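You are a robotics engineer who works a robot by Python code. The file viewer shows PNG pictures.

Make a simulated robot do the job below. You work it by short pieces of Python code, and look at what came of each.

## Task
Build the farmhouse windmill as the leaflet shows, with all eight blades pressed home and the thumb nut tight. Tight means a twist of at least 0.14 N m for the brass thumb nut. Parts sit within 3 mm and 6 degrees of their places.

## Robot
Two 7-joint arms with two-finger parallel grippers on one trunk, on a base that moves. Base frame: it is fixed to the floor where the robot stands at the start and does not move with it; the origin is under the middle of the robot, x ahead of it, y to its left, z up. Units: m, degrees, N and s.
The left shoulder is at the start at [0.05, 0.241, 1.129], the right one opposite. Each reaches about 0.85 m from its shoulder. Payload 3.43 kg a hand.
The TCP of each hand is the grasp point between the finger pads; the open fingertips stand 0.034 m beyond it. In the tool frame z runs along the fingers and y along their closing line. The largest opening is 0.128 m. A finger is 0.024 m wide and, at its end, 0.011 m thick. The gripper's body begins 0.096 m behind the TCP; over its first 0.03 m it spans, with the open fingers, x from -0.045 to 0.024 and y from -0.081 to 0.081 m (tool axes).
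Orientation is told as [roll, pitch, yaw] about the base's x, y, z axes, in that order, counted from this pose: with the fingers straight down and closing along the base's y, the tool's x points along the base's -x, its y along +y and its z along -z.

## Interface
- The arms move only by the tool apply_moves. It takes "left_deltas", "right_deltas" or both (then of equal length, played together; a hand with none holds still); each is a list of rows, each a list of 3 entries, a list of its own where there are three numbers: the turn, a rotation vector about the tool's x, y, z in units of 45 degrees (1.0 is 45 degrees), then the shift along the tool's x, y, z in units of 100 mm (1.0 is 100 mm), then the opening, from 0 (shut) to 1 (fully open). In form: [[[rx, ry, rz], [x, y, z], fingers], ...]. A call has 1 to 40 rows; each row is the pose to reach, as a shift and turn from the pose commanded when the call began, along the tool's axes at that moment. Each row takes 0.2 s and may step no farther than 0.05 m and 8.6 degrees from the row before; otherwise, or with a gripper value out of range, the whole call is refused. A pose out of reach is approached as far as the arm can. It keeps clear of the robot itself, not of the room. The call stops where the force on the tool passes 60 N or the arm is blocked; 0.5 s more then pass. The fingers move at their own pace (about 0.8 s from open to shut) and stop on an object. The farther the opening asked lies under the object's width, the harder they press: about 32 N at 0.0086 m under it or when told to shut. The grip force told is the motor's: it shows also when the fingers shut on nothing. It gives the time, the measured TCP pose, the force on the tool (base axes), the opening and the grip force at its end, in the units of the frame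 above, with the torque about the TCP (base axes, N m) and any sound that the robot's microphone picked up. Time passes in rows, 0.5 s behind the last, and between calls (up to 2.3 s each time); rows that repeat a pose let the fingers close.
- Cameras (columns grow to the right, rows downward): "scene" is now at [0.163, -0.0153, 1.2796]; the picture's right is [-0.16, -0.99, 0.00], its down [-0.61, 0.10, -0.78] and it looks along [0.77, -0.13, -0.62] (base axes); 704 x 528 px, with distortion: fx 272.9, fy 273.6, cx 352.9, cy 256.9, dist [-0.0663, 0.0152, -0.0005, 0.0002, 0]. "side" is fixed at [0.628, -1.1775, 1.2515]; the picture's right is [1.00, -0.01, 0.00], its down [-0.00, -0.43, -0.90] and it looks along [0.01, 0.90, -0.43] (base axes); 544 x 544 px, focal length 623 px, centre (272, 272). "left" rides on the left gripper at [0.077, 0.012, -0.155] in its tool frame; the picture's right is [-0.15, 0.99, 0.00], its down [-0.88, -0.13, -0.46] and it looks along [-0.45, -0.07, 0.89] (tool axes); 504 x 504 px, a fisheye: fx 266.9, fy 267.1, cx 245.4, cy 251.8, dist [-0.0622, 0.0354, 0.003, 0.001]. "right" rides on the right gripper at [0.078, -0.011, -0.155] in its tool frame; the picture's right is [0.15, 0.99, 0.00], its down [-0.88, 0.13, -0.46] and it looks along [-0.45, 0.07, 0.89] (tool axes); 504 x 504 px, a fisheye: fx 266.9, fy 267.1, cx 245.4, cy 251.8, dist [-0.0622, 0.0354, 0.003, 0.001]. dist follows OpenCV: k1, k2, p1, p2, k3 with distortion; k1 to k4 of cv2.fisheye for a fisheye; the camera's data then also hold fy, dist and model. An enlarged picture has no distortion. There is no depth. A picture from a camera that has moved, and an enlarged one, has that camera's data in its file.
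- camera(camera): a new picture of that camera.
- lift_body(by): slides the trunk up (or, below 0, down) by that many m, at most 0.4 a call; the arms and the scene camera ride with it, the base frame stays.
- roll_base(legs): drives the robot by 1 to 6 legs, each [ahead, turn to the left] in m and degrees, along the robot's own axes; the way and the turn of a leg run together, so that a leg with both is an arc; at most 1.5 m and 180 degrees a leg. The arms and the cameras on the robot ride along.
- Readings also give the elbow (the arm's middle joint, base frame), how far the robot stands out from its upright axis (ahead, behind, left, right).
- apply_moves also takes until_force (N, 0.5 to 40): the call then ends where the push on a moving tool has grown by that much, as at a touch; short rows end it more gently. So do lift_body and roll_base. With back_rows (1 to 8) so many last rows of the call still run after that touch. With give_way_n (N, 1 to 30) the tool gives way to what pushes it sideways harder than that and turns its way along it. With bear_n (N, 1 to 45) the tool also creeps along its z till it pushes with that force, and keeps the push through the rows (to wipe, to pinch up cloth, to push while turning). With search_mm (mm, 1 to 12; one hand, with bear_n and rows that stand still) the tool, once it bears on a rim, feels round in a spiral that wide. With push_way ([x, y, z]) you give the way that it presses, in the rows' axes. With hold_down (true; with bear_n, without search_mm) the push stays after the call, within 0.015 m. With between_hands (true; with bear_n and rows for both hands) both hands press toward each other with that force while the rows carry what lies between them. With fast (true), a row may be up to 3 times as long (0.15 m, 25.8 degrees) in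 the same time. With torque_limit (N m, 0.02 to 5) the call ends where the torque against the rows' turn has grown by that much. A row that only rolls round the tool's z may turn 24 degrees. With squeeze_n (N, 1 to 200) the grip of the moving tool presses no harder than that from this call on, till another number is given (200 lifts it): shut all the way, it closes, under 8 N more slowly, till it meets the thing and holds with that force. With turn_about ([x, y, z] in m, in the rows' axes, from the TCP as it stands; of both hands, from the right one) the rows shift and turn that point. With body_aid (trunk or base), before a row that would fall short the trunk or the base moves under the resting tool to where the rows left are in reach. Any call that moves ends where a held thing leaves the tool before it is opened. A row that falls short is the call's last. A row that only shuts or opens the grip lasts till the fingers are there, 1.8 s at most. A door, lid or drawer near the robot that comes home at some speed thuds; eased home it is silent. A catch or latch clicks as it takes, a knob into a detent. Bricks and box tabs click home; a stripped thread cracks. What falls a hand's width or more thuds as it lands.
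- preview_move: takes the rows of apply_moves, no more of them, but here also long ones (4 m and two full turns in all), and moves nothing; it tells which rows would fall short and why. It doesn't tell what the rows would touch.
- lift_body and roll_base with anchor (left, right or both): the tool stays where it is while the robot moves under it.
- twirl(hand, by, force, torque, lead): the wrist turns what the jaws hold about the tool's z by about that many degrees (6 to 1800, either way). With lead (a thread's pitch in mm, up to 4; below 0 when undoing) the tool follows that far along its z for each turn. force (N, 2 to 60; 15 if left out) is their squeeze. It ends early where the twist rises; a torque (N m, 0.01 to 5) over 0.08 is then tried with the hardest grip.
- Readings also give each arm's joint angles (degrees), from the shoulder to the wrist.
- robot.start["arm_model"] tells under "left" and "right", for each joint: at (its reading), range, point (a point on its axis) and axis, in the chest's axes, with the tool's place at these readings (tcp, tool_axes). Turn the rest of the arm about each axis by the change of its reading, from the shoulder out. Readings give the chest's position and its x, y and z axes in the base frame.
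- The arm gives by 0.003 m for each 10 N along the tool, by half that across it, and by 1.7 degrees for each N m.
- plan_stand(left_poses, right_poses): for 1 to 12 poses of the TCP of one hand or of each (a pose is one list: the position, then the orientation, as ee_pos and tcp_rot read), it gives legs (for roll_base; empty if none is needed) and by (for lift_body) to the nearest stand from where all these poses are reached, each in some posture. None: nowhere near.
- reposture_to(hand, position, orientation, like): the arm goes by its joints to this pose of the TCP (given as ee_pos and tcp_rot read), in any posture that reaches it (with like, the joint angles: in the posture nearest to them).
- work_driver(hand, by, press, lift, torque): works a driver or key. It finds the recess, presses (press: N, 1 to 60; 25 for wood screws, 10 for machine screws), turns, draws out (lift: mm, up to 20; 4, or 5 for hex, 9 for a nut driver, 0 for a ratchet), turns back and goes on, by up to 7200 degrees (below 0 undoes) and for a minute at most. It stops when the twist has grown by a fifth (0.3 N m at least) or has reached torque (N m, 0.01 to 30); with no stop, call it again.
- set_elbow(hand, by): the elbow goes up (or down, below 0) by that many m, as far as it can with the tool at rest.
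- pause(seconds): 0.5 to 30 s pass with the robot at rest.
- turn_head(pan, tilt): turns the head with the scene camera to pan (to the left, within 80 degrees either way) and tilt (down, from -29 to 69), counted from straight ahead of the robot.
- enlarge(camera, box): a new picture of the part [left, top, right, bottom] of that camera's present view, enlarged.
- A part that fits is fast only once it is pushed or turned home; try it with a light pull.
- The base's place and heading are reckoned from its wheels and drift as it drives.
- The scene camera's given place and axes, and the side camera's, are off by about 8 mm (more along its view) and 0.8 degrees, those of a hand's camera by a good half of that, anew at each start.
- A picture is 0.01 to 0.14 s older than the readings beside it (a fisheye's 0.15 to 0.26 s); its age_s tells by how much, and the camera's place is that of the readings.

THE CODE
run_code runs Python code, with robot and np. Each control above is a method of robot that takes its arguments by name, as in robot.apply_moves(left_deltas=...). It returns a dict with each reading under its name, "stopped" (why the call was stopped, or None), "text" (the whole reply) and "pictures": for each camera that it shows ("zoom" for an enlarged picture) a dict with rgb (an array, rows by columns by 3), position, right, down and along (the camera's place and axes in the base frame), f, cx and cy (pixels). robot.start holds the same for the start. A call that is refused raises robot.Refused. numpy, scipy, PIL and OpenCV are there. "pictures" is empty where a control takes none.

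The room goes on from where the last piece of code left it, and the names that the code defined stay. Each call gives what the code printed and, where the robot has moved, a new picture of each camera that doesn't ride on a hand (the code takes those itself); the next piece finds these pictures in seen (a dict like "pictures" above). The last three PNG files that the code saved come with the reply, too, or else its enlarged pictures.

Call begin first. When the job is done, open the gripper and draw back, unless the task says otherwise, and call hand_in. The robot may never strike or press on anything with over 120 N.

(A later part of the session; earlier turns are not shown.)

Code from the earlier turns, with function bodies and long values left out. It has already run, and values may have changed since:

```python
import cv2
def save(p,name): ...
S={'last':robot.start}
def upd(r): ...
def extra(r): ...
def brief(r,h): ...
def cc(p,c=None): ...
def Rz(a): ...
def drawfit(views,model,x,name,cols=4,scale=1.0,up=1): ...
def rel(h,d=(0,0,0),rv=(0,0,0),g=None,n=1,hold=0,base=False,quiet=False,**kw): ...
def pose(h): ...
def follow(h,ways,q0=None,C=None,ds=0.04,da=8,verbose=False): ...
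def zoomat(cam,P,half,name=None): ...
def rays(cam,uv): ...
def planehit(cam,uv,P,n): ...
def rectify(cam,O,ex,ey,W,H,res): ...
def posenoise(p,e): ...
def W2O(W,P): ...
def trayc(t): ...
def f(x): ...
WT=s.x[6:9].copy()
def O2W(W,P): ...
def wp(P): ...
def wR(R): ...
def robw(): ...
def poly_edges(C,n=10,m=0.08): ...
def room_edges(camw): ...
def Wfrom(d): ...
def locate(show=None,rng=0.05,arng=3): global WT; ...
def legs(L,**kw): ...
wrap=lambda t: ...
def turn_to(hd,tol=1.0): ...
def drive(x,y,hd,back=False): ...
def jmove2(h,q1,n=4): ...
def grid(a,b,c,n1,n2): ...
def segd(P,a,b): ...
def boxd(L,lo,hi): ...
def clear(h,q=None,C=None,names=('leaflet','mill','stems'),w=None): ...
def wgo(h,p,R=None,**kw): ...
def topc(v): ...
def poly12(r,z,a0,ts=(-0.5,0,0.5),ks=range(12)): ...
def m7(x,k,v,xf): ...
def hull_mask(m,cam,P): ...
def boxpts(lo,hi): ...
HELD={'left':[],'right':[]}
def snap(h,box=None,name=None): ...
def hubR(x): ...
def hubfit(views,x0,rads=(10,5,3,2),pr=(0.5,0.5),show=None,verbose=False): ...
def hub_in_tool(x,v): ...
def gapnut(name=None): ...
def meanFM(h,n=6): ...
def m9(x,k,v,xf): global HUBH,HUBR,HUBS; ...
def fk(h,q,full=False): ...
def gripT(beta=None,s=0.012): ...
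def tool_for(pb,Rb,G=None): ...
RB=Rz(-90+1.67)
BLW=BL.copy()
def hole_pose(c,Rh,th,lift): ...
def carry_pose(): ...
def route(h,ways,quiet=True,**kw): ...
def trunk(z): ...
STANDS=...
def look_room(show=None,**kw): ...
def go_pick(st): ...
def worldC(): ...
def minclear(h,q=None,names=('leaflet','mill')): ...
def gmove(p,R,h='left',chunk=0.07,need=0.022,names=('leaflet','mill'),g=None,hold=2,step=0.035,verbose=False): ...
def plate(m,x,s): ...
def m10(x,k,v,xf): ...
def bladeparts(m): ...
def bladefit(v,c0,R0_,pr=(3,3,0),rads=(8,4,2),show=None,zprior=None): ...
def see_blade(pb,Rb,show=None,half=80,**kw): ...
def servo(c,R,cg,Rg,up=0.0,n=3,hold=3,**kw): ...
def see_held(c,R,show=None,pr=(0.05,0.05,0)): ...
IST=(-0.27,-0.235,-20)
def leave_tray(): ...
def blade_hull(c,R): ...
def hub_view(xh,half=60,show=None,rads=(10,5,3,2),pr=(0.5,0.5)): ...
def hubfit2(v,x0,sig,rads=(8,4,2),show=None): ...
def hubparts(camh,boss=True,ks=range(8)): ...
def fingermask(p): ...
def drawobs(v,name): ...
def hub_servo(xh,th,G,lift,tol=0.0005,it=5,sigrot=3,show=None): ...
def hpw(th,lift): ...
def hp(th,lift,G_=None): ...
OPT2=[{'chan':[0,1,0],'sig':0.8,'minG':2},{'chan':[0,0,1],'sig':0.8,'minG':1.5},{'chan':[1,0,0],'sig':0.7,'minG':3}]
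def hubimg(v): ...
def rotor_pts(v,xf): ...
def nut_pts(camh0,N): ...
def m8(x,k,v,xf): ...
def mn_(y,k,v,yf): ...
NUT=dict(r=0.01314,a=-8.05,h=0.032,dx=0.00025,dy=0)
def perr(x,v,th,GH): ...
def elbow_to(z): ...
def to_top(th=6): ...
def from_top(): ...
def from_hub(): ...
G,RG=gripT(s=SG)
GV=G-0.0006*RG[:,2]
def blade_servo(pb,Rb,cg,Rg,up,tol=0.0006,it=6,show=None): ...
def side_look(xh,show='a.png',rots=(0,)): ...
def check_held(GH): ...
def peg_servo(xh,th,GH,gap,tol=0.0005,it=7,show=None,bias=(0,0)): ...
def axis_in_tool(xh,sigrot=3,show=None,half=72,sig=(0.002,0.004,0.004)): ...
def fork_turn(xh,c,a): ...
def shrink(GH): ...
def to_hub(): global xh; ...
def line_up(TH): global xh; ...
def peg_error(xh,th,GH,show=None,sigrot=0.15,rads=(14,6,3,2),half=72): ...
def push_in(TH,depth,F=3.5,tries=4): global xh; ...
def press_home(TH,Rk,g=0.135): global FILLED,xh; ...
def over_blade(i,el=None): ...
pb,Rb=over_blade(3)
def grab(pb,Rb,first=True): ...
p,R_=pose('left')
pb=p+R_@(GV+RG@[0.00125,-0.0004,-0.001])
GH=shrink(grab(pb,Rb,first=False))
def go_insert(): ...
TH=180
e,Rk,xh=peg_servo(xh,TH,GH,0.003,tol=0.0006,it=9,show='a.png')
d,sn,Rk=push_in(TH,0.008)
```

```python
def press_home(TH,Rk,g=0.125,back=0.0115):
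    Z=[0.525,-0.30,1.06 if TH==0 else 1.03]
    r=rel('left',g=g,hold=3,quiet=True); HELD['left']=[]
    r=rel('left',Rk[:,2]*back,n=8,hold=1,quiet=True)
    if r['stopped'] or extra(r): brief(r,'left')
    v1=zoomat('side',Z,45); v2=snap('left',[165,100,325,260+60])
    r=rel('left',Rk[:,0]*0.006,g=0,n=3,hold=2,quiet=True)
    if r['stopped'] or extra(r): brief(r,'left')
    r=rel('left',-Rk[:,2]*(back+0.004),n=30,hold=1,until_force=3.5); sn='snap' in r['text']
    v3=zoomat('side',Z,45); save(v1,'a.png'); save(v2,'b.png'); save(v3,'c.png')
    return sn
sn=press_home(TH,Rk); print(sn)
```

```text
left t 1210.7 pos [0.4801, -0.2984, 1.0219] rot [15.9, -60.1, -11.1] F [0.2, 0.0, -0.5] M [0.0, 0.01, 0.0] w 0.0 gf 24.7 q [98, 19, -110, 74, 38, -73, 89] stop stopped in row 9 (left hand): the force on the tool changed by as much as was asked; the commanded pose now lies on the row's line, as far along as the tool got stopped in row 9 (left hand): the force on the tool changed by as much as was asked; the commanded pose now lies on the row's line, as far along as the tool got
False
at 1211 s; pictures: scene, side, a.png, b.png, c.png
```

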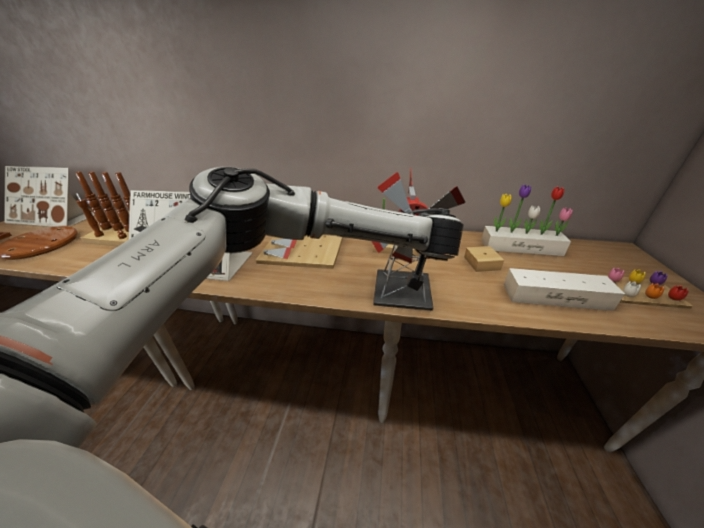

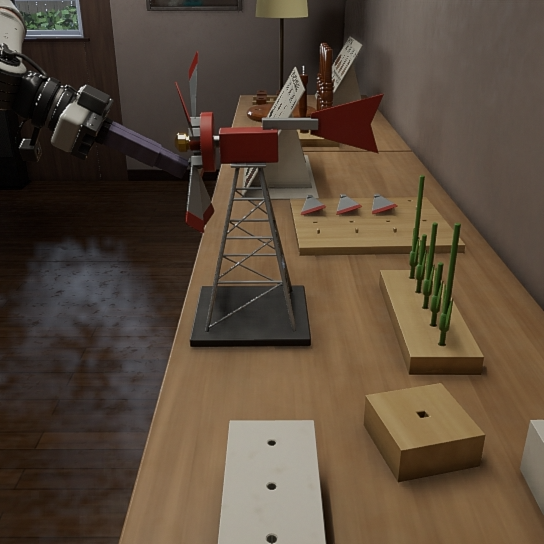

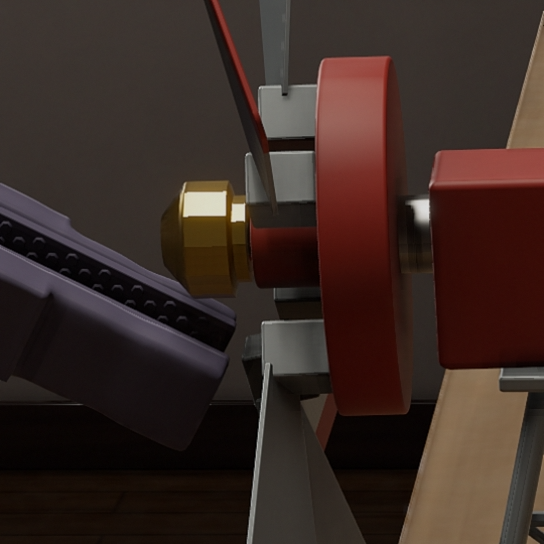

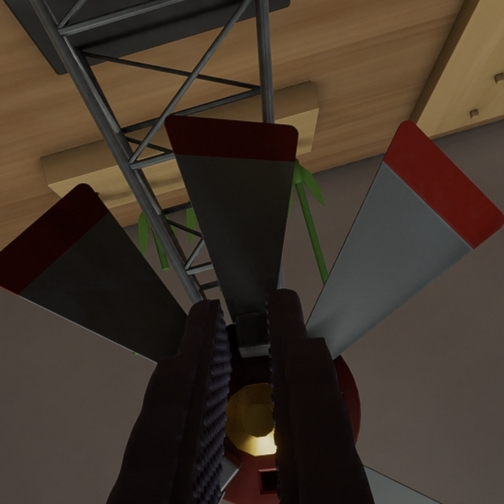

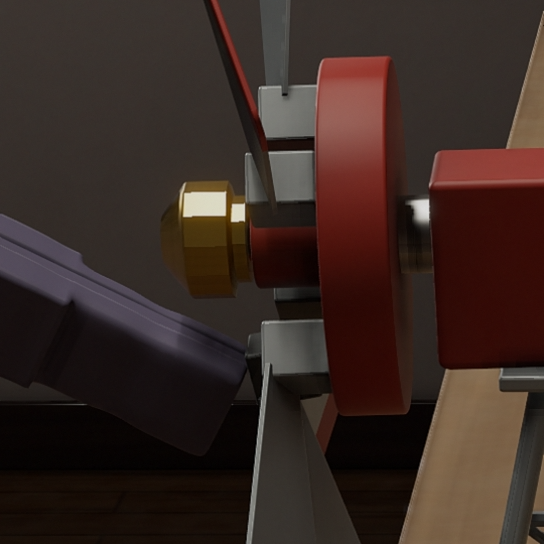

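```python
r=rel('left',-Rk[:,2]*0.003,n=10,hold=2,until_force=5.5); print('snap' in r['text'])
print(meanFM('left',3))
v3=zoomat('side',[0.525,-0.30,1.01],65,'c.png'); v2=snap('left',[165,100,325,320],'b.png')
```

```text
left t 1213.2 pos [0.4824, -0.2978, 1.0224] rot [15.9, -60.1, -11.1] F [-3.1, -0.5, 1.4] M [0.0, -0.03, 0.02] w 0.0 gf 25.3 q [98, 19, -110, 74, 38, -73, 89] stop None
False
(array([-2.03333333,  0.63333333,  0.36666667]), array([ 0.02333333, -0.00666667,  0.00333333]))
at 1215 s; pictures: scene, side, c.png, b.png
```

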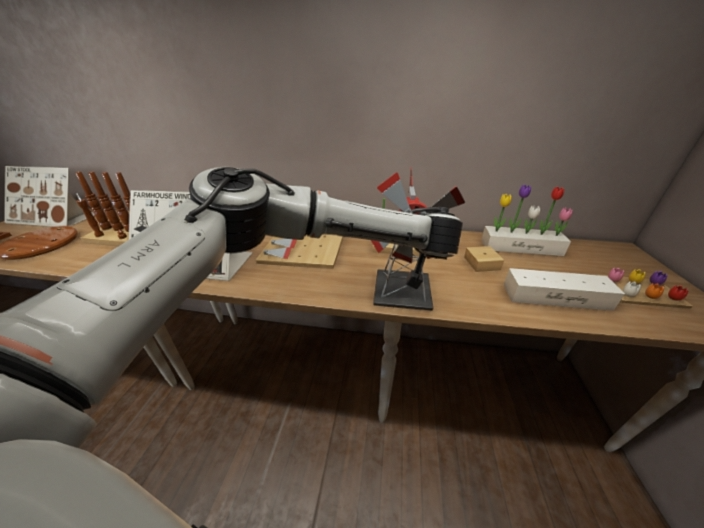

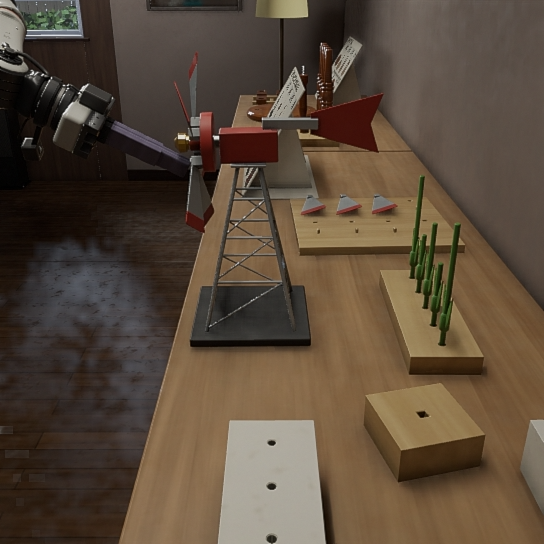

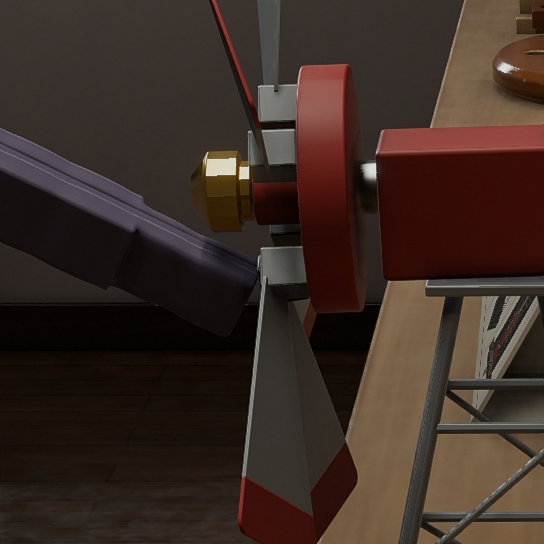

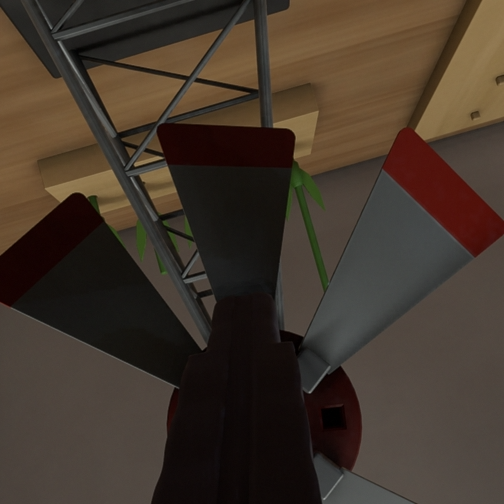

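```python
r=rel('left',-Rk[:,0]*0.003-Rk[:,2]*0.001,n=10,hold=2,until_force=4); print('snap' in r['text'])
print(meanFM('left',3))
v3=zoomat('side',[0.525,-0.30,1.01],65,'c.png'); v2=snap('left',[165,100,325,320],'b.png')
```

```text
left t 1217.3 pos [0.4853, -0.299, 1.0258] rot [15.9, -60.1, -11.1] F [-0.8, 0.2, -0.8] M [0.0, -0.01, 0.04] w 0.0 gf 24.8 q [98, 19, -110, 73, 39, -73, 88] stop None
False
(array([0.23333333, 0.23333333, 0.03333333]), array([0.02666667, 0.02333333, 0.00666667]))
at 1219 s; pictures: scene, side, c.png, b.png
```

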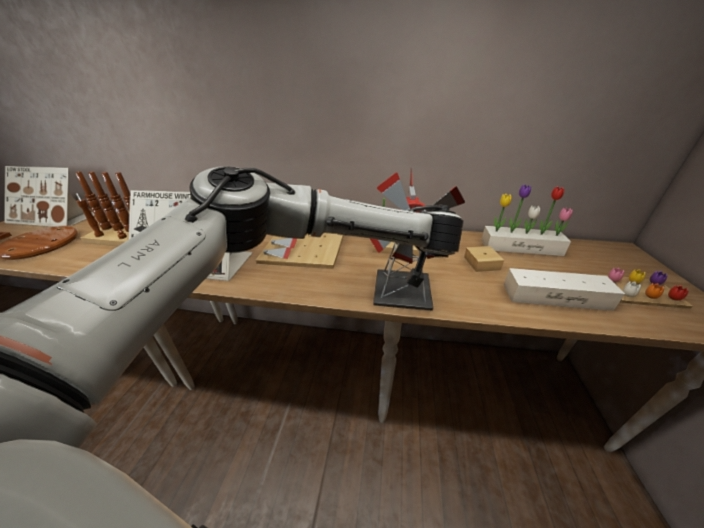

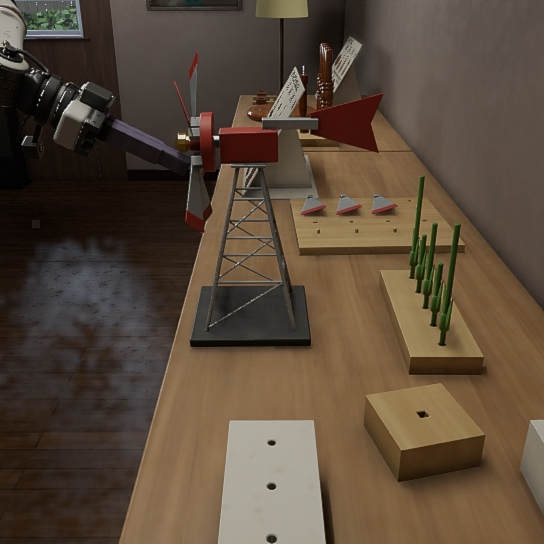

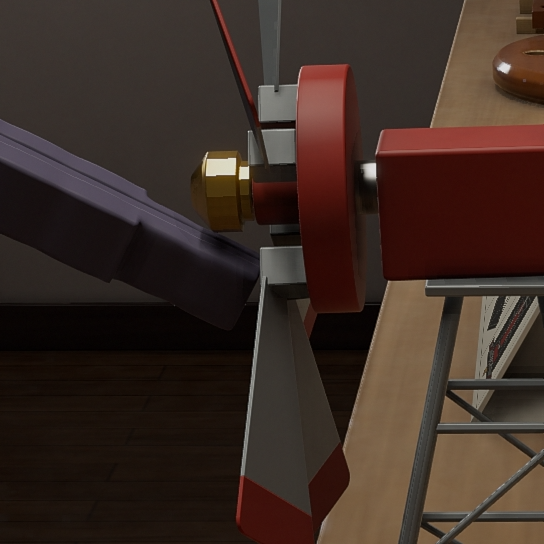

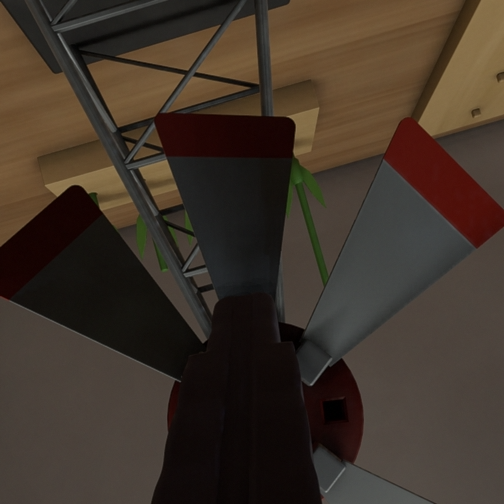

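```python
r=rel('left',-Rk[:,2]*0.006,n=15,hold=2,until_force=4); print('snap' in r['text'])
print(meanFM('left',3))
v3=zoomat('side',[0.525,-0.30,1.01],65,'c.png'); v2=snap('left',[165,100,325,320],'b.png')
```

```text
left t 1221.4 pos [0.486, -0.2981, 1.0264] rot [15.9, -60.1, -11.1] F [-1.7, -0.1, -1.1] M [0.0, 0.0, -0.01] w 0.0 gf 25.6 q [98, 19, -110, 72, 38, -72, 88] stop stopped in row 10 (left hand): the force on the tool changed by as much as was asked; the commanded pose now lies on the row's line, as far along as the tool got heard: snap stopped in row 10 (left hand): the force on the tool changed by as much as was asked; the commanded pose now lies on the row's line, as far along as the tool got
True
(array([-0.76666667,  0.33333333, -0.26666667]), array([0.  , 0.02, 0.01]))
at 1223 s; pictures: scene, side, c.png, b.png
```

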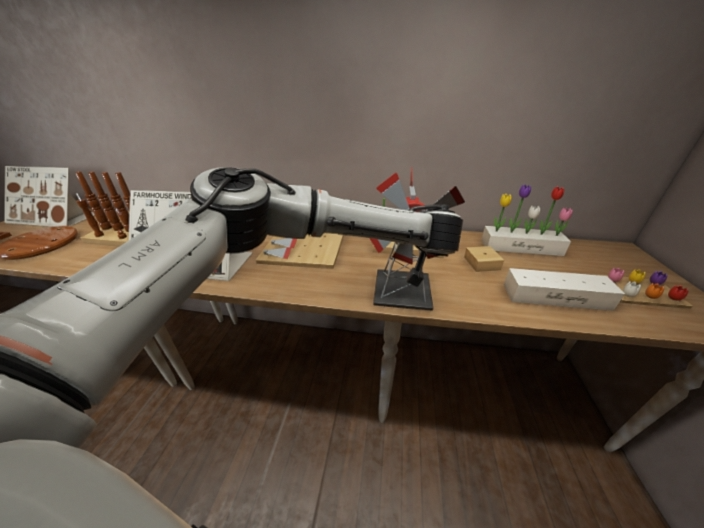

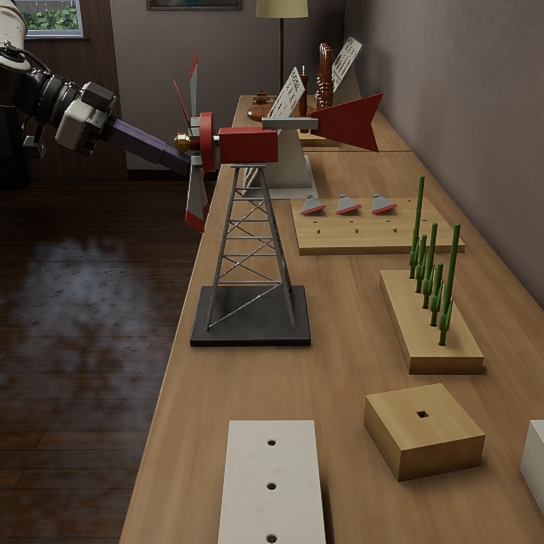

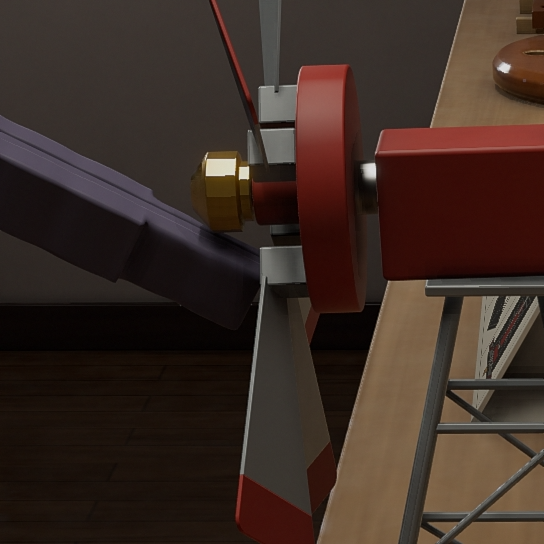

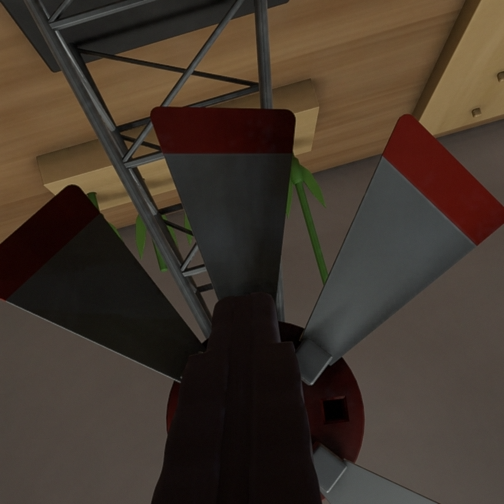

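```python
r=rel('left',Rk[:,0]*0.0015,n=2,quiet=True)
r=rel('left',-Rk[:,2]*0.003,n=8,hold=1,until_force=4)
FILLED=[45,135,180,225,315]
r=rel('left',Rk[:,2]*0.02,n=4,quiet=True)
r=rel('left',Rk[:,2]*0.05,g=0.75,n=3,hold=3)
v=zoomat('left',xh[:3],110); x,res,n=hubfit2(v,xh,[0.005,0.005,0.005,1,1,3],rads=(20,12,6,3,2)); print(np.round(x,4),res,n,'yaw',x[3]-WT[2]); drawfit([v],m8,x,'a.png',1)
v=zoomat('side',[0.525,-0.30,1.04],100,'c.png')
```

```text
left t 1225.0 pos [0.4862, -0.2985, 1.0238] rot [15.9, -60.1, -11.1] F [-1.3, -0.5, -0.1] M [-0.01, 0.02, -0.03] w 0.0 gf 24.8 q [97, 19, -110, 72, 38, -72, 88] stop stopped in row 5 (left hand): the force on the tool changed by as much as was asked; the commanded pose now lies on the row's line, as far along as the tool got stopped in row 5 (left hand): the force on the tool changed by as much as was asked; the commanded pose now lies on the row's line, as far along as the tool got
left t 1227.5 pos [0.4153, -0.3004, 1.0223] rot [16.7, -60.1, -12.0] F [0.2, 0.5, 0.5] M [0.0, 0.02, 0.03] w 0.0961 gf 0.0 q [99, 22, -110, 90, 37, -84, 96] stop None
[ 0.5378 -0.2978  1.0466  1.6583 -0.6429 -7.6445] 0.5585442468913995 410 yaw 0.42565913860654314
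at 1228 s; pictures: scene, side, a.png, c.png
```

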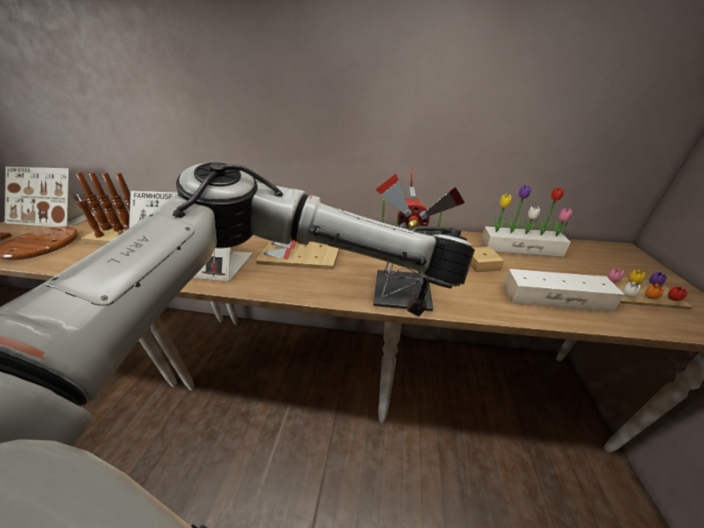

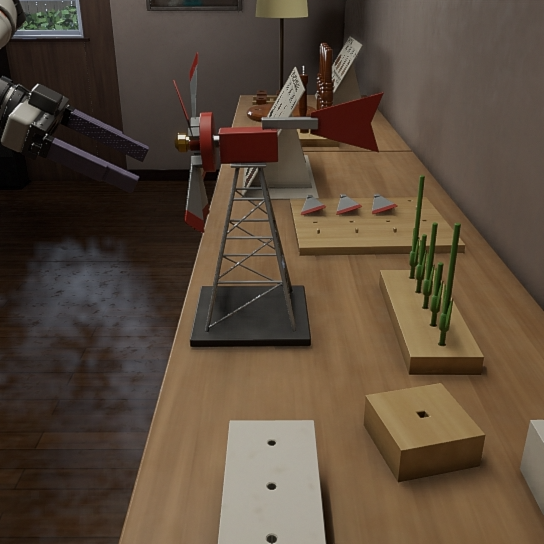

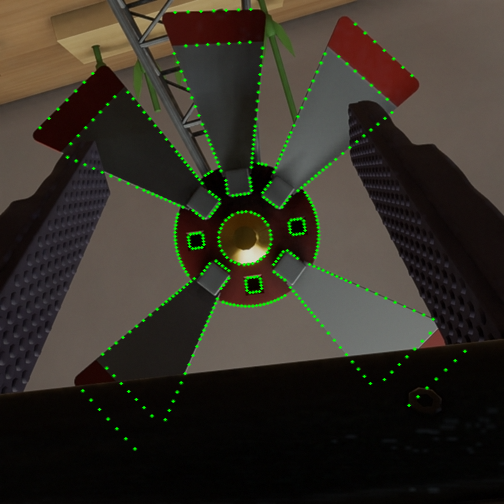

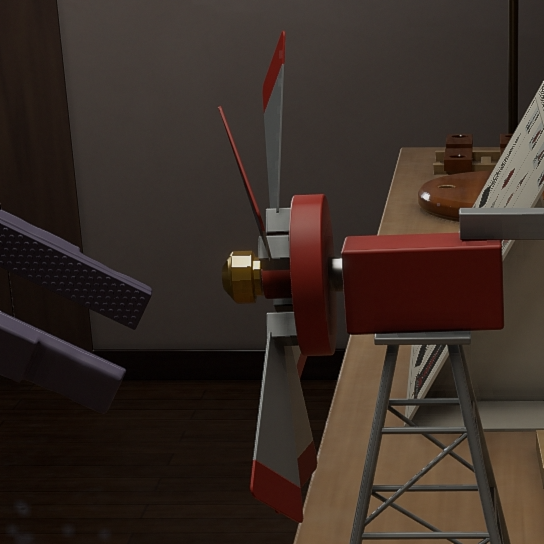

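```python
ROT=x[5]
def grip2(x0,d):
    return np.array([-0.012,0,0.034])-x0*RG[:,0]+d*RG[:,2]
print(grip2(-0.00579,0.00495),gripT(s=0.0105)[0])
G=grip2(-0.0026,0.0039); GV=G-0.0006*RG[:,2]
rel('left',g=0.1,quiet=True)
from_hub()
go_pick(STANDS[2])
pb,Rb=wp(np.r_[BLW[2][:2]-0.001,0.7945]),wR(RB); pt,Rt=tool_for(pb,Rb,(G,RG))
for o in follow('left',[(pt+[0,-0.06,0.22],Rt),(pt+[0,0,0.04],Rt),(pt,Rt)]): print(o,clear('left',o[2],worldC(),('leaflet','mill')))
```

```text
[-0.00451071  0.          0.03260817] [-0.00450788  0.          0.03260981]
left t 1233.5 pos [0.2091, -0.0301, 1.0992] rot [0.0, 30.4, 87.2] F [-0.4, -0.6, -0.3] M [0.01, -0.01, 0.01] w 0.0132 gf 0.0 q [104, 88, -81, 106, 121, -93, 132] stop None
trunk 1.221 None []
drove to [ 2.2000e-02  2.3200e-01 -2.5133e+01]
locate score 0.049 res 0.51 n 111/112 shift [-0.018   0.0051 -0.2695] robot [  0.038   0.223 -24.863] OK
drove to [  0.242   0.149 -25.063]
locate score 0.049 res 0.45 n 112/112 shift [-0.0004  0.0016  0.117 ] robot [  0.243   0.149 -25.18 ] OK
(np.float64(26.9), np.float64(0.0), array([ 97,  58, -95,  79, 114, -70, 134]), array([0.63, 0.51, 1.24])) {'leaflet': ('body', 0.124), 'mill': ('fing', 0.454)}
(np.float64(40.6), np.float64(0.0), array([ 76,  61, -97,  72, 118, -53, 115]), array([0.62, 0.53, 1.18])) {'leaflet': ('fore', 0.054), 'mill': ('upper', 0.473)}
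(np.float64(44.0), np.float64(0.0), array([ 71,  58, -96,  68, 120, -50, 111]), array([0.62, 0.51, 1.16])) {'leaflet': ('fore', 0.031), 'mill': ('upper', 0.473)}
at 1254 s; pictures: scene, side, z1.png
```

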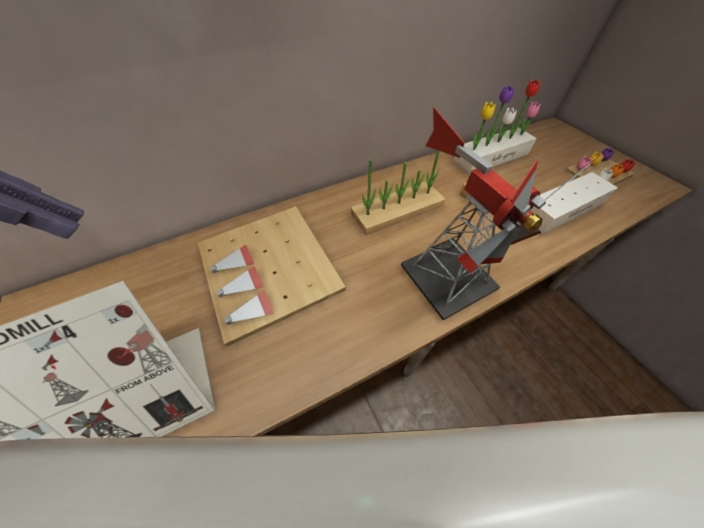

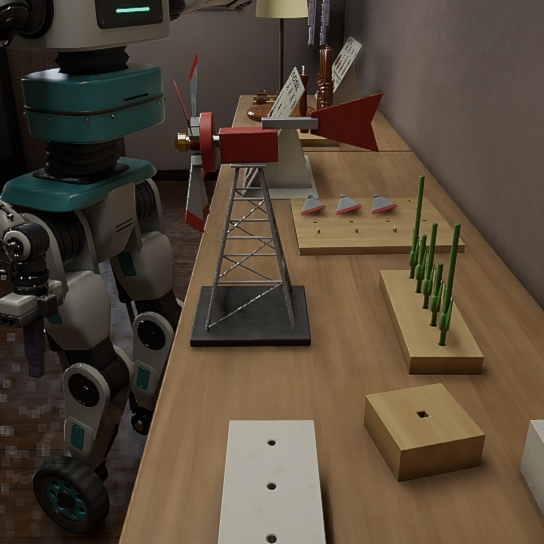

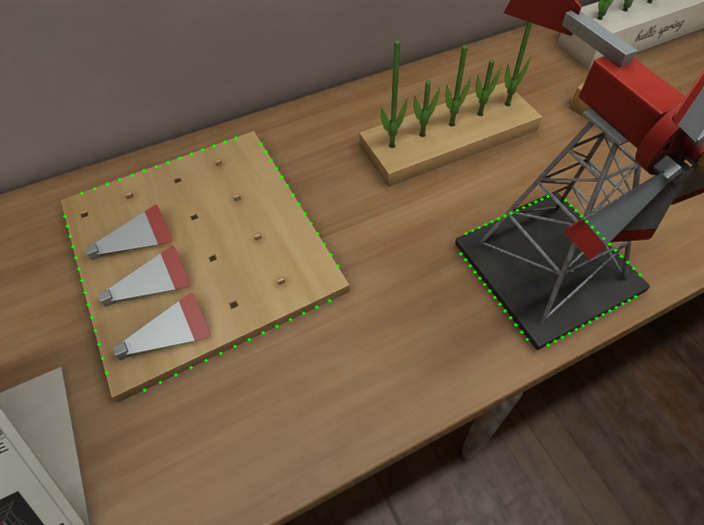

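```python
pb,Rb=over_blade(2)
c,R,pb=blade_servo(pb,Rb,GV,RG,0.010,tol=0.0015,it=4)
c,R,pb=blade_servo(pb,Rb,GV,RG,0.0,tol=0.0006,it=14)
e0=RG.T@(c-GV); assert np.linalg.norm(e0)<0.0009
r=rel('left',g=0,hold=4)
c1,R1,v=see_held(c,R,show='a.png')
r=rel('left',R[:,2]*0.006,n=6,hold=2,until_force=8)
c2,R2,v=see_held(c,R,show='b.png')
v=zoomat('side',O2W(WT,pb)[0],45,'c.png')
```

```text
(np.float64(26.9), np.float64(0.0), array([ 97,  58, -95,  79, 114, -70, 134]), array([0.63, 0.51, 1.24])) (0.124, 'leaflet', 'body')
(np.float64(40.6), np.float64(0.0), array([ 76,  61, -97,  72, 118, -53, 115]), array([0.62, 0.53, 1.18])) (0.054, 'leaflet', 'fore')
(np.float64(44.0), np.float64(0.0), array([ 71,  58, -96,  68, 120, -50, 111]), array([0.62, 0.51, 1.16])) (0.031, 'leaflet', 'fore')
at [0.8613 0.1983 1.046 ] q [97, 58, -94, 79, 114, -69, 134] clear (0.122, 'leaflet', 'body')
at [0.8602 0.2612 0.8669] q [76, 60, -98, 72, 118, -52, 115] clear (0.053, 'leaflet', 'fore')
at the grip (0.029, 'leaflet', 'fore')
 err [  2.24  -1.25 -32.81] ang 0.77 res 0.10 n 86
 err [-0.12  0.15  0.53] ang 0.86 res 0.24 n 89
 err [ 1.55  0.91 -0.15] ang 0.83 res 0.06 n 90
 err [-1.39 -1.31  1.87] ang 1.07 res 0.39 n 87
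F [0.2, 0.8, -0.1] (0.032, 'leaflet', 'fore')
 err [-1.41 -1.31 -8.07] ang 1.01 res 0.40 n 87
 err [ 1.83  1.1  -2.36] ang 0.87 res 0.05 n 90
 err [-0.04  0.62  0.85] ang 0.21 res 0.09 n 90
 err [-0.83 -0.26 -0.67] ang 0.54 res 0.23 n 89
 err [ 0.43 -0.02 -0.01] ang 0.34 res 0.12 n 89
F [-0.3, -0.9, 0.1] (0.025, 'leaflet', 'fore')
left t 1271.2 pos [0.8589, 0.2582, 0.825] rot [-0.8, 29.9, 92.0] F [-0.2, 0.1, 0.7] M [-0.03, 0.0, 0.01] w 0.012 gf 32.3 q [70, 58, -97, 69, 120, -49, 110] stop None
held [-8.1  0.1 31.9] vs plan [-0.28 -0.1   0.47] [ 1.01 -0.67  0.01] res 0.28 n 69
left t 1273.0 pos [0.8592, 0.2577, 0.8322] rot [-0.8, 29.9, 92.0] F [0.1, -0.4, -0.6] M [-0.01, -0.03, 0.0] w 0.012 gf 32.1 q [71, 59, -96, 70, 119, -49, 111] stop None
held [-7.96 -0.05 32.31] vs plan [0.05 0.05 0.18] [ 0.45 -0.44 -0.07] res 0.16 n 69
at 1273 s; pictures: scene, side, a.png, b.png, c.png
```

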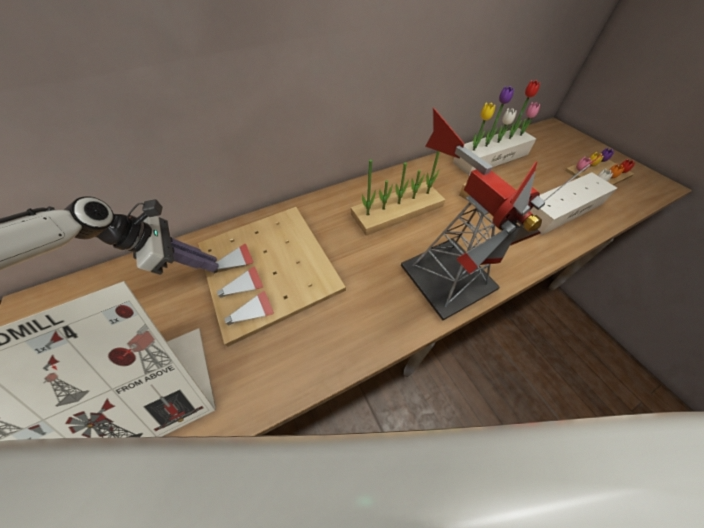

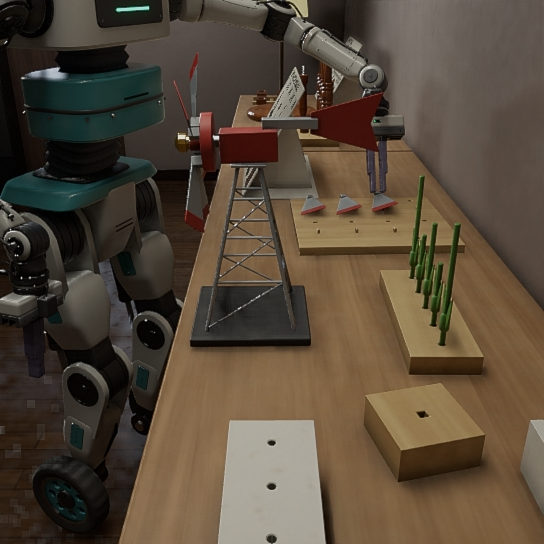

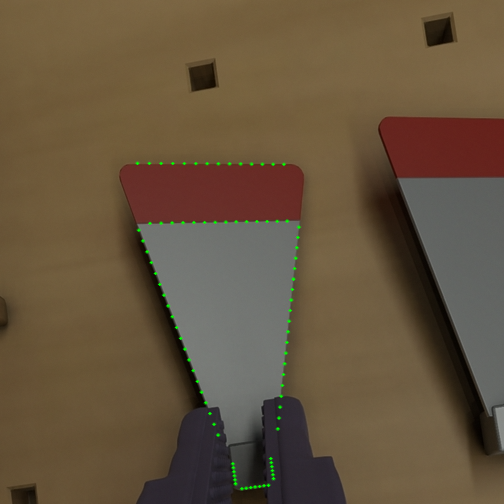

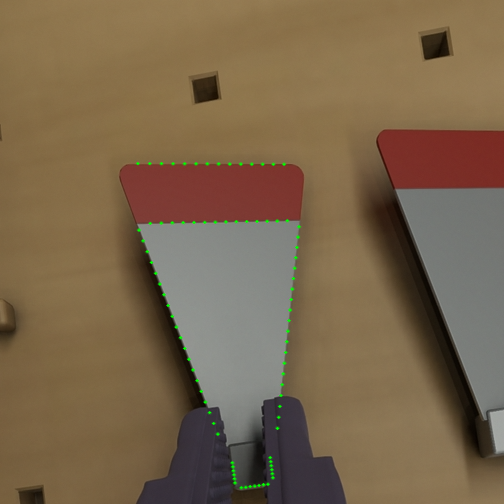

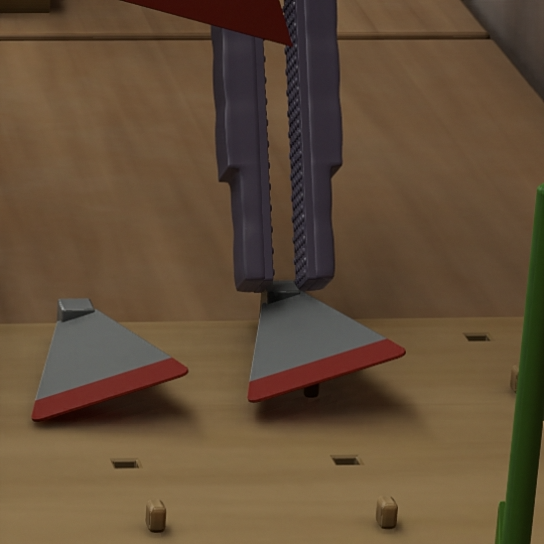

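```python
r=rel('left',R[:,2]*0.022,n=6,hold=2)
c3,R3,v3=see_held(c,R)
upd(robot.pause(seconds=15))
c4,R4,v4=see_held(c,R,show='a.png')
a_,b_=[cv2.cvtColor(t['rgb'].astype(np.uint8),cv2.COLOR_RGB2GRAY).astype(np.float32)[140:260,100:330] for t in (v3,v4)]
print('creep px',cv2.phaseCorrelate(a_,b_))
es=np.array([RG.T@(t-GV) for t in (c1,c2,c3,c4)]); z=(e0[2]+es[0,2]-0.0003)/2
e=np.array([np.mean(es[:,0]+0.35*(es[:,2]-z)),es[:,1].mean(),z]); print(np.round(e*1000,2))
GH=shrink((GV+RG@e,R4)); HELD['left']=blade_hull(*GH)
```

```text
left t 1274.7 pos [0.8603, 0.2578, 0.8544] rot [-0.8, 29.9, 92.0] F [-0.7, 0.1, -0.4] M [0.02, 0.0, 0.02] w 0.012 gf 32.2 q [73, 60, -96, 72, 118, -51, 114] stop None
held [-8.16 -0.11 32.99] vs plan [ 0.22  0.11 -0.51] [ 0.59 -0.67 -0.11] res 0.21 n 69
held [-8.22 -0.11 33.08] vs plan [ 0.22  0.11 -0.61] [ 0.66 -0.7  -0.11] res 0.20 n 69
creep px ((0.05729022954116658, 0.18495981688447216), 0.9509264662530688)
[-0.01  0.04  0.08]
at 1290 s; pictures: scene, side, a.png
```

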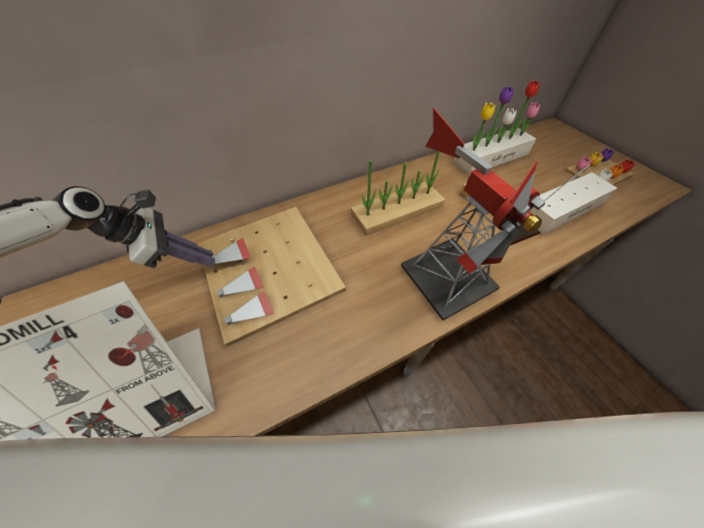

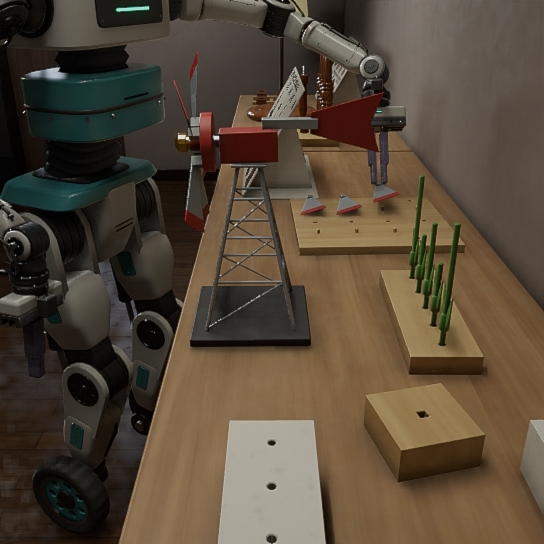

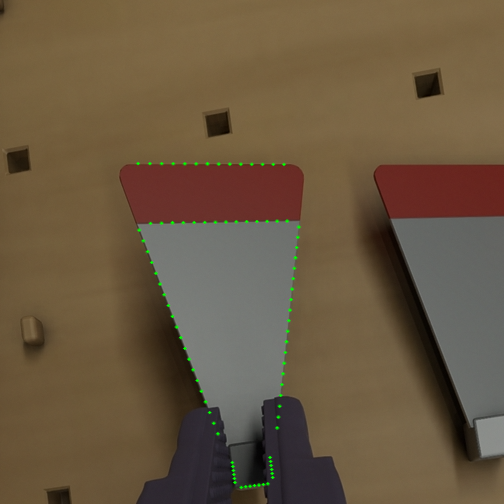

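```python
to_hub(); to_top(-7)
check_held(GH)
xh,vs=side_look(xh,rots=(0,4))
print('yaw',xh[3]-WT[2])
```

```text
at [0.8642 0.2283 1.0486] q [97, 62, -95, 79, 115, -70, 130] clear (0.117, 'leaflet', 'body')
at [0.8601 0.2257 1.1437] q [105, 59, -89, 75, 115, -83, 134] clear (0.18, 'leaflet', 'upper')
at [0.7109 0.33   1.1435] q [106, 88, -83, 106, 121, -92, 132] clear (0.083, 'leaflet', 'fing')
drove to [ -0.255  -0.216 -18.78 ]
trunk 1.1845 None []
locate score 0.047 res 0.63 n 112/112 shift [0.0234 0.0043 0.9451] robot [ -0.28   -0.204 -19.725] OK
left t 1317.2 pos [0.425, -0.2952, 1.0281] rot [0.2, -60.9, 3.4] F [-0.1, -0.2, -0.4] M [-0.03, 0.03, -0.02] w 0.012 gf 32.2 q [97, 18, -107, 84, 36, -80, 100] stop None
left t 1320.4 pos [0.4221, -0.2822, 1.0378] rot [74.5, -26.1, -53.6] F [-0.8, -0.2, -1.3] M [-0.03, 0.0, 0.02] w 0.012 gf 32.0 q [97, -4, -124, 60, 44, -96, 55] stop None
left t 1324.5 pos [0.4229, -0.2835, 1.0557] rot [107.0, 25.0, -52.4] F [0.5, 0.1, -1.0] M [-0.05, 0.04, -0.01] w 0.012 gf 32.1 q [79, -6, -114, 48, -3, -107, -5] stop None
left t 1329.1 pos [0.4225, -0.2971, 1.0612] rot [-166.0, 58.4, 15.6] F [-0.1, -0.4, -0.5] M [0.02, 0.04, 0.0] w 0.012 gf 31.6 q [63, 16, -93, 69, -55, -86, -75] stop None
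held [-7.15  0.24 31.1 ] vs plan [ 0.15 -0.24  1.64] [0.6  0.86 0.04] res 0.28 n 69
hub [ 0.5482 -0.2897  1.0463  2.8187 -1.7153 -7.7257] res 0.72 n 299 good 114
hub [ 0.5482 -0.2897  1.0463  2.8187 -1.7153 -7.7257] res 0.72 n 299 good 114
yaw 0.7934990155687398
at 1330 s; pictures: scene, side, b.png, a.png
```

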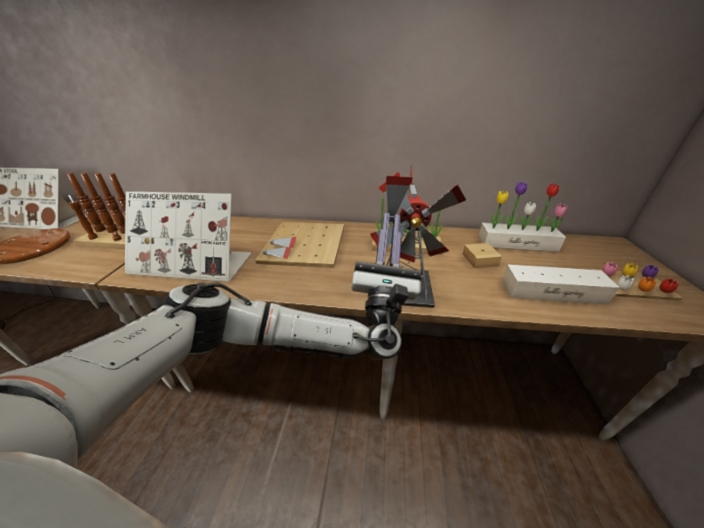

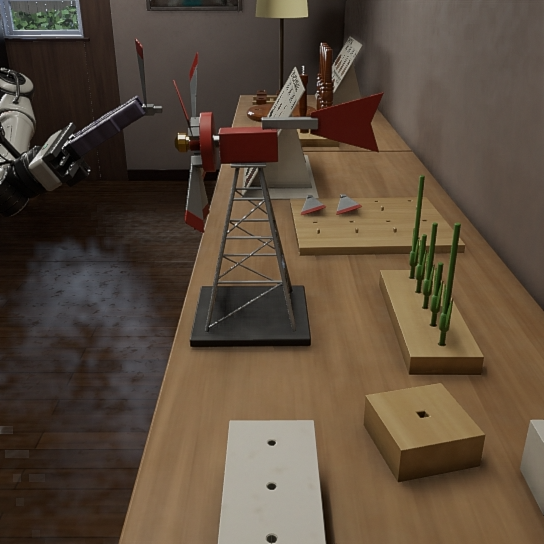

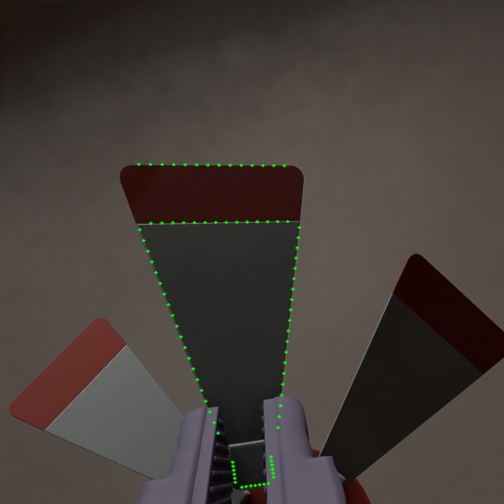

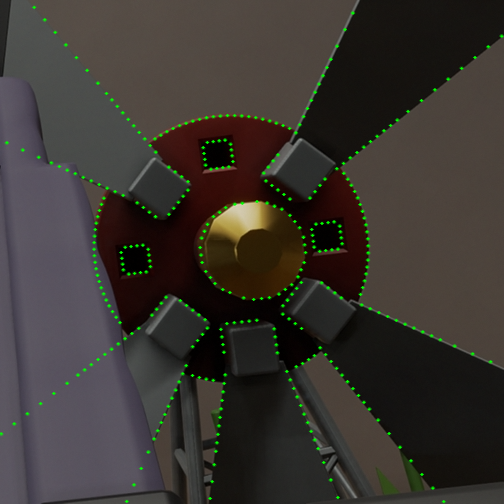

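```python
PLATES=True
def m8(x,k,v,xf):
    P,T,kind,camh=rotor_pts(v,xf); R=hubR(x); R0_=R@Rz(-x[5]); Pn,Tn=nut_pts(Rz(xf[5])@camh,NUT)
    if not PLATES: ok=(P[:,2]<0); P,T,kind=P[ok],T[ok],kind[ok]
    return cc(v),np.r_[P@R.T,Pn@R0_.T]+x[:3],np.r_[T@R.T,Tn@R0_.T],[OPT2[i] for i in kind]+[OPT2[0]]*len(Pn)
PLATES=False
x,res,n=hubfit2(vs,xh,[0.01,0.01,0.01,1,1,5],rads=(6,3,2)); print(np.round(x,4),res,n,x[3]-WT[2]); drawfit([vs],m8,x,'a.png',1)
PLATES=True
```

```text
[ 0.5469 -0.2893  1.0464  2.5361 -1.5232 -7.6127] 0.2680267861610004 135 0.5109045494264994
at 1330 s; pictures: a.png
```

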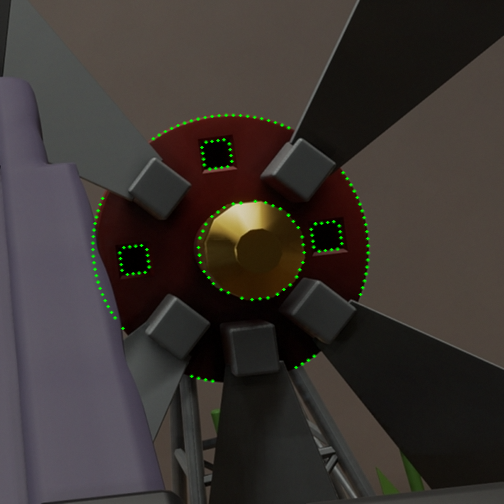

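```python
xh=x.copy()
def peg_error(xh,th,GH,show=None,sigrot=0.15,rads=(14,6,3,2),half=72):
    global PLATES
    v=zoomat('left',xh[:3]+hubR(xh)@Rz(th)@np.array([0.003,0,0]),half); sg=[0.0015,0.004,0.004,0.05,0.05,sigrot]
    x,res,n=hubfit2(v,xh,sg,rads=rads); e1=perr(x,v,th,GH)[0]
    good=int((np.abs(S['fit'].fun[:-6])<1.2).sum())
    if show: drawobs(v,show)
    if good<25 or res>0.9: drawobs(v,'bad.png'); raise RuntimeError('poor hub fit')
    PLATES=False
    try: x2,res2,n2=hubfit2(v,x,[0.0015,0.002,0.002,0.02,0.02,0.02],rads=(3,2))
    finally: PLATES=True
    if n2>=18 and res2<0.4: x=np.r_[(x[:3]+2*x2[:3])/3,x[3:]]
    e,ang,Rk=perr(x,v,th,GH); S['v']=v
    print('peg-socket',np.round(e*1000,2),'(plates',np.round(e1*1000,1),') ang',np.round(ang,1),'res %.2f/%.2f n %d/%d'%(res,res2,n,n2),'rot %.1f'%x[5])
    return e,ang,Rk,x
TH=0
e,Rk=line_up(TH)
e,Rk,xh=peg_servo(xh,TH,GH,0.003,tol=0.0006,it=9,show='a.png')
d,sn,Rk=push_in(TH,0.009)
print(d,sn)
```

```text
left t 1332.2 pos [0.4591, -0.294, 1.0645] rot [-165.9, 58.1, 14.5] F [-0.5, 0.5, -0.9] M [-0.04, 0.02, -0.04] w 0.012 gf 31.8 q [64, 14, -92, 60, -56, -80, -69] stop None
peg-socket [-0.12  1.94 28.19] (plates [ 0.   2.  28.9] ) ang [0.4 0.2 0.3] res 0.48/0.13 n 103/40 rot -7.8
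peg-socket [ 0.4   0.37 11.74] (plates [ 0.6  0.5 12.7] ) ang [0.  0.3 0.2] res 0.27/0.14 n 91/37 rot -7.8
peg-socket [ 0.47  0.44 11.66] (plates [ 0.7  0.6 12.6] ) ang [0.  0.3 0.2] res 0.31/0.15 n 93/37 rot -7.8
peg-socket [-0.36  0.26  3.04] (plates [-0.2  0.4  4. ] ) ang [-0.1  0.2  0.2] res 0.37/0.16 n 90/37 rot -7.7
peg-socket [-0.36  0.26  3.2 ] (plates [-0.2  0.4  4. ] ) ang [-0.   0.3  0.2] res 0.36/0.16 n 92/37 rot -7.7
 pushed 12.2   [-1.0, -0.2, -0.1] []
peg-socket [-0.09  0.01 -8.65] (plates [ 0.1  0.2 -7.6] ) ang [ 0.  -0.1 -0.7] res 0.29/0.23 n 90/36 rot -7.0
0.00865360221198791 False
at 1340 s; pictures: scene, side, a.png, b.png, c.png
```

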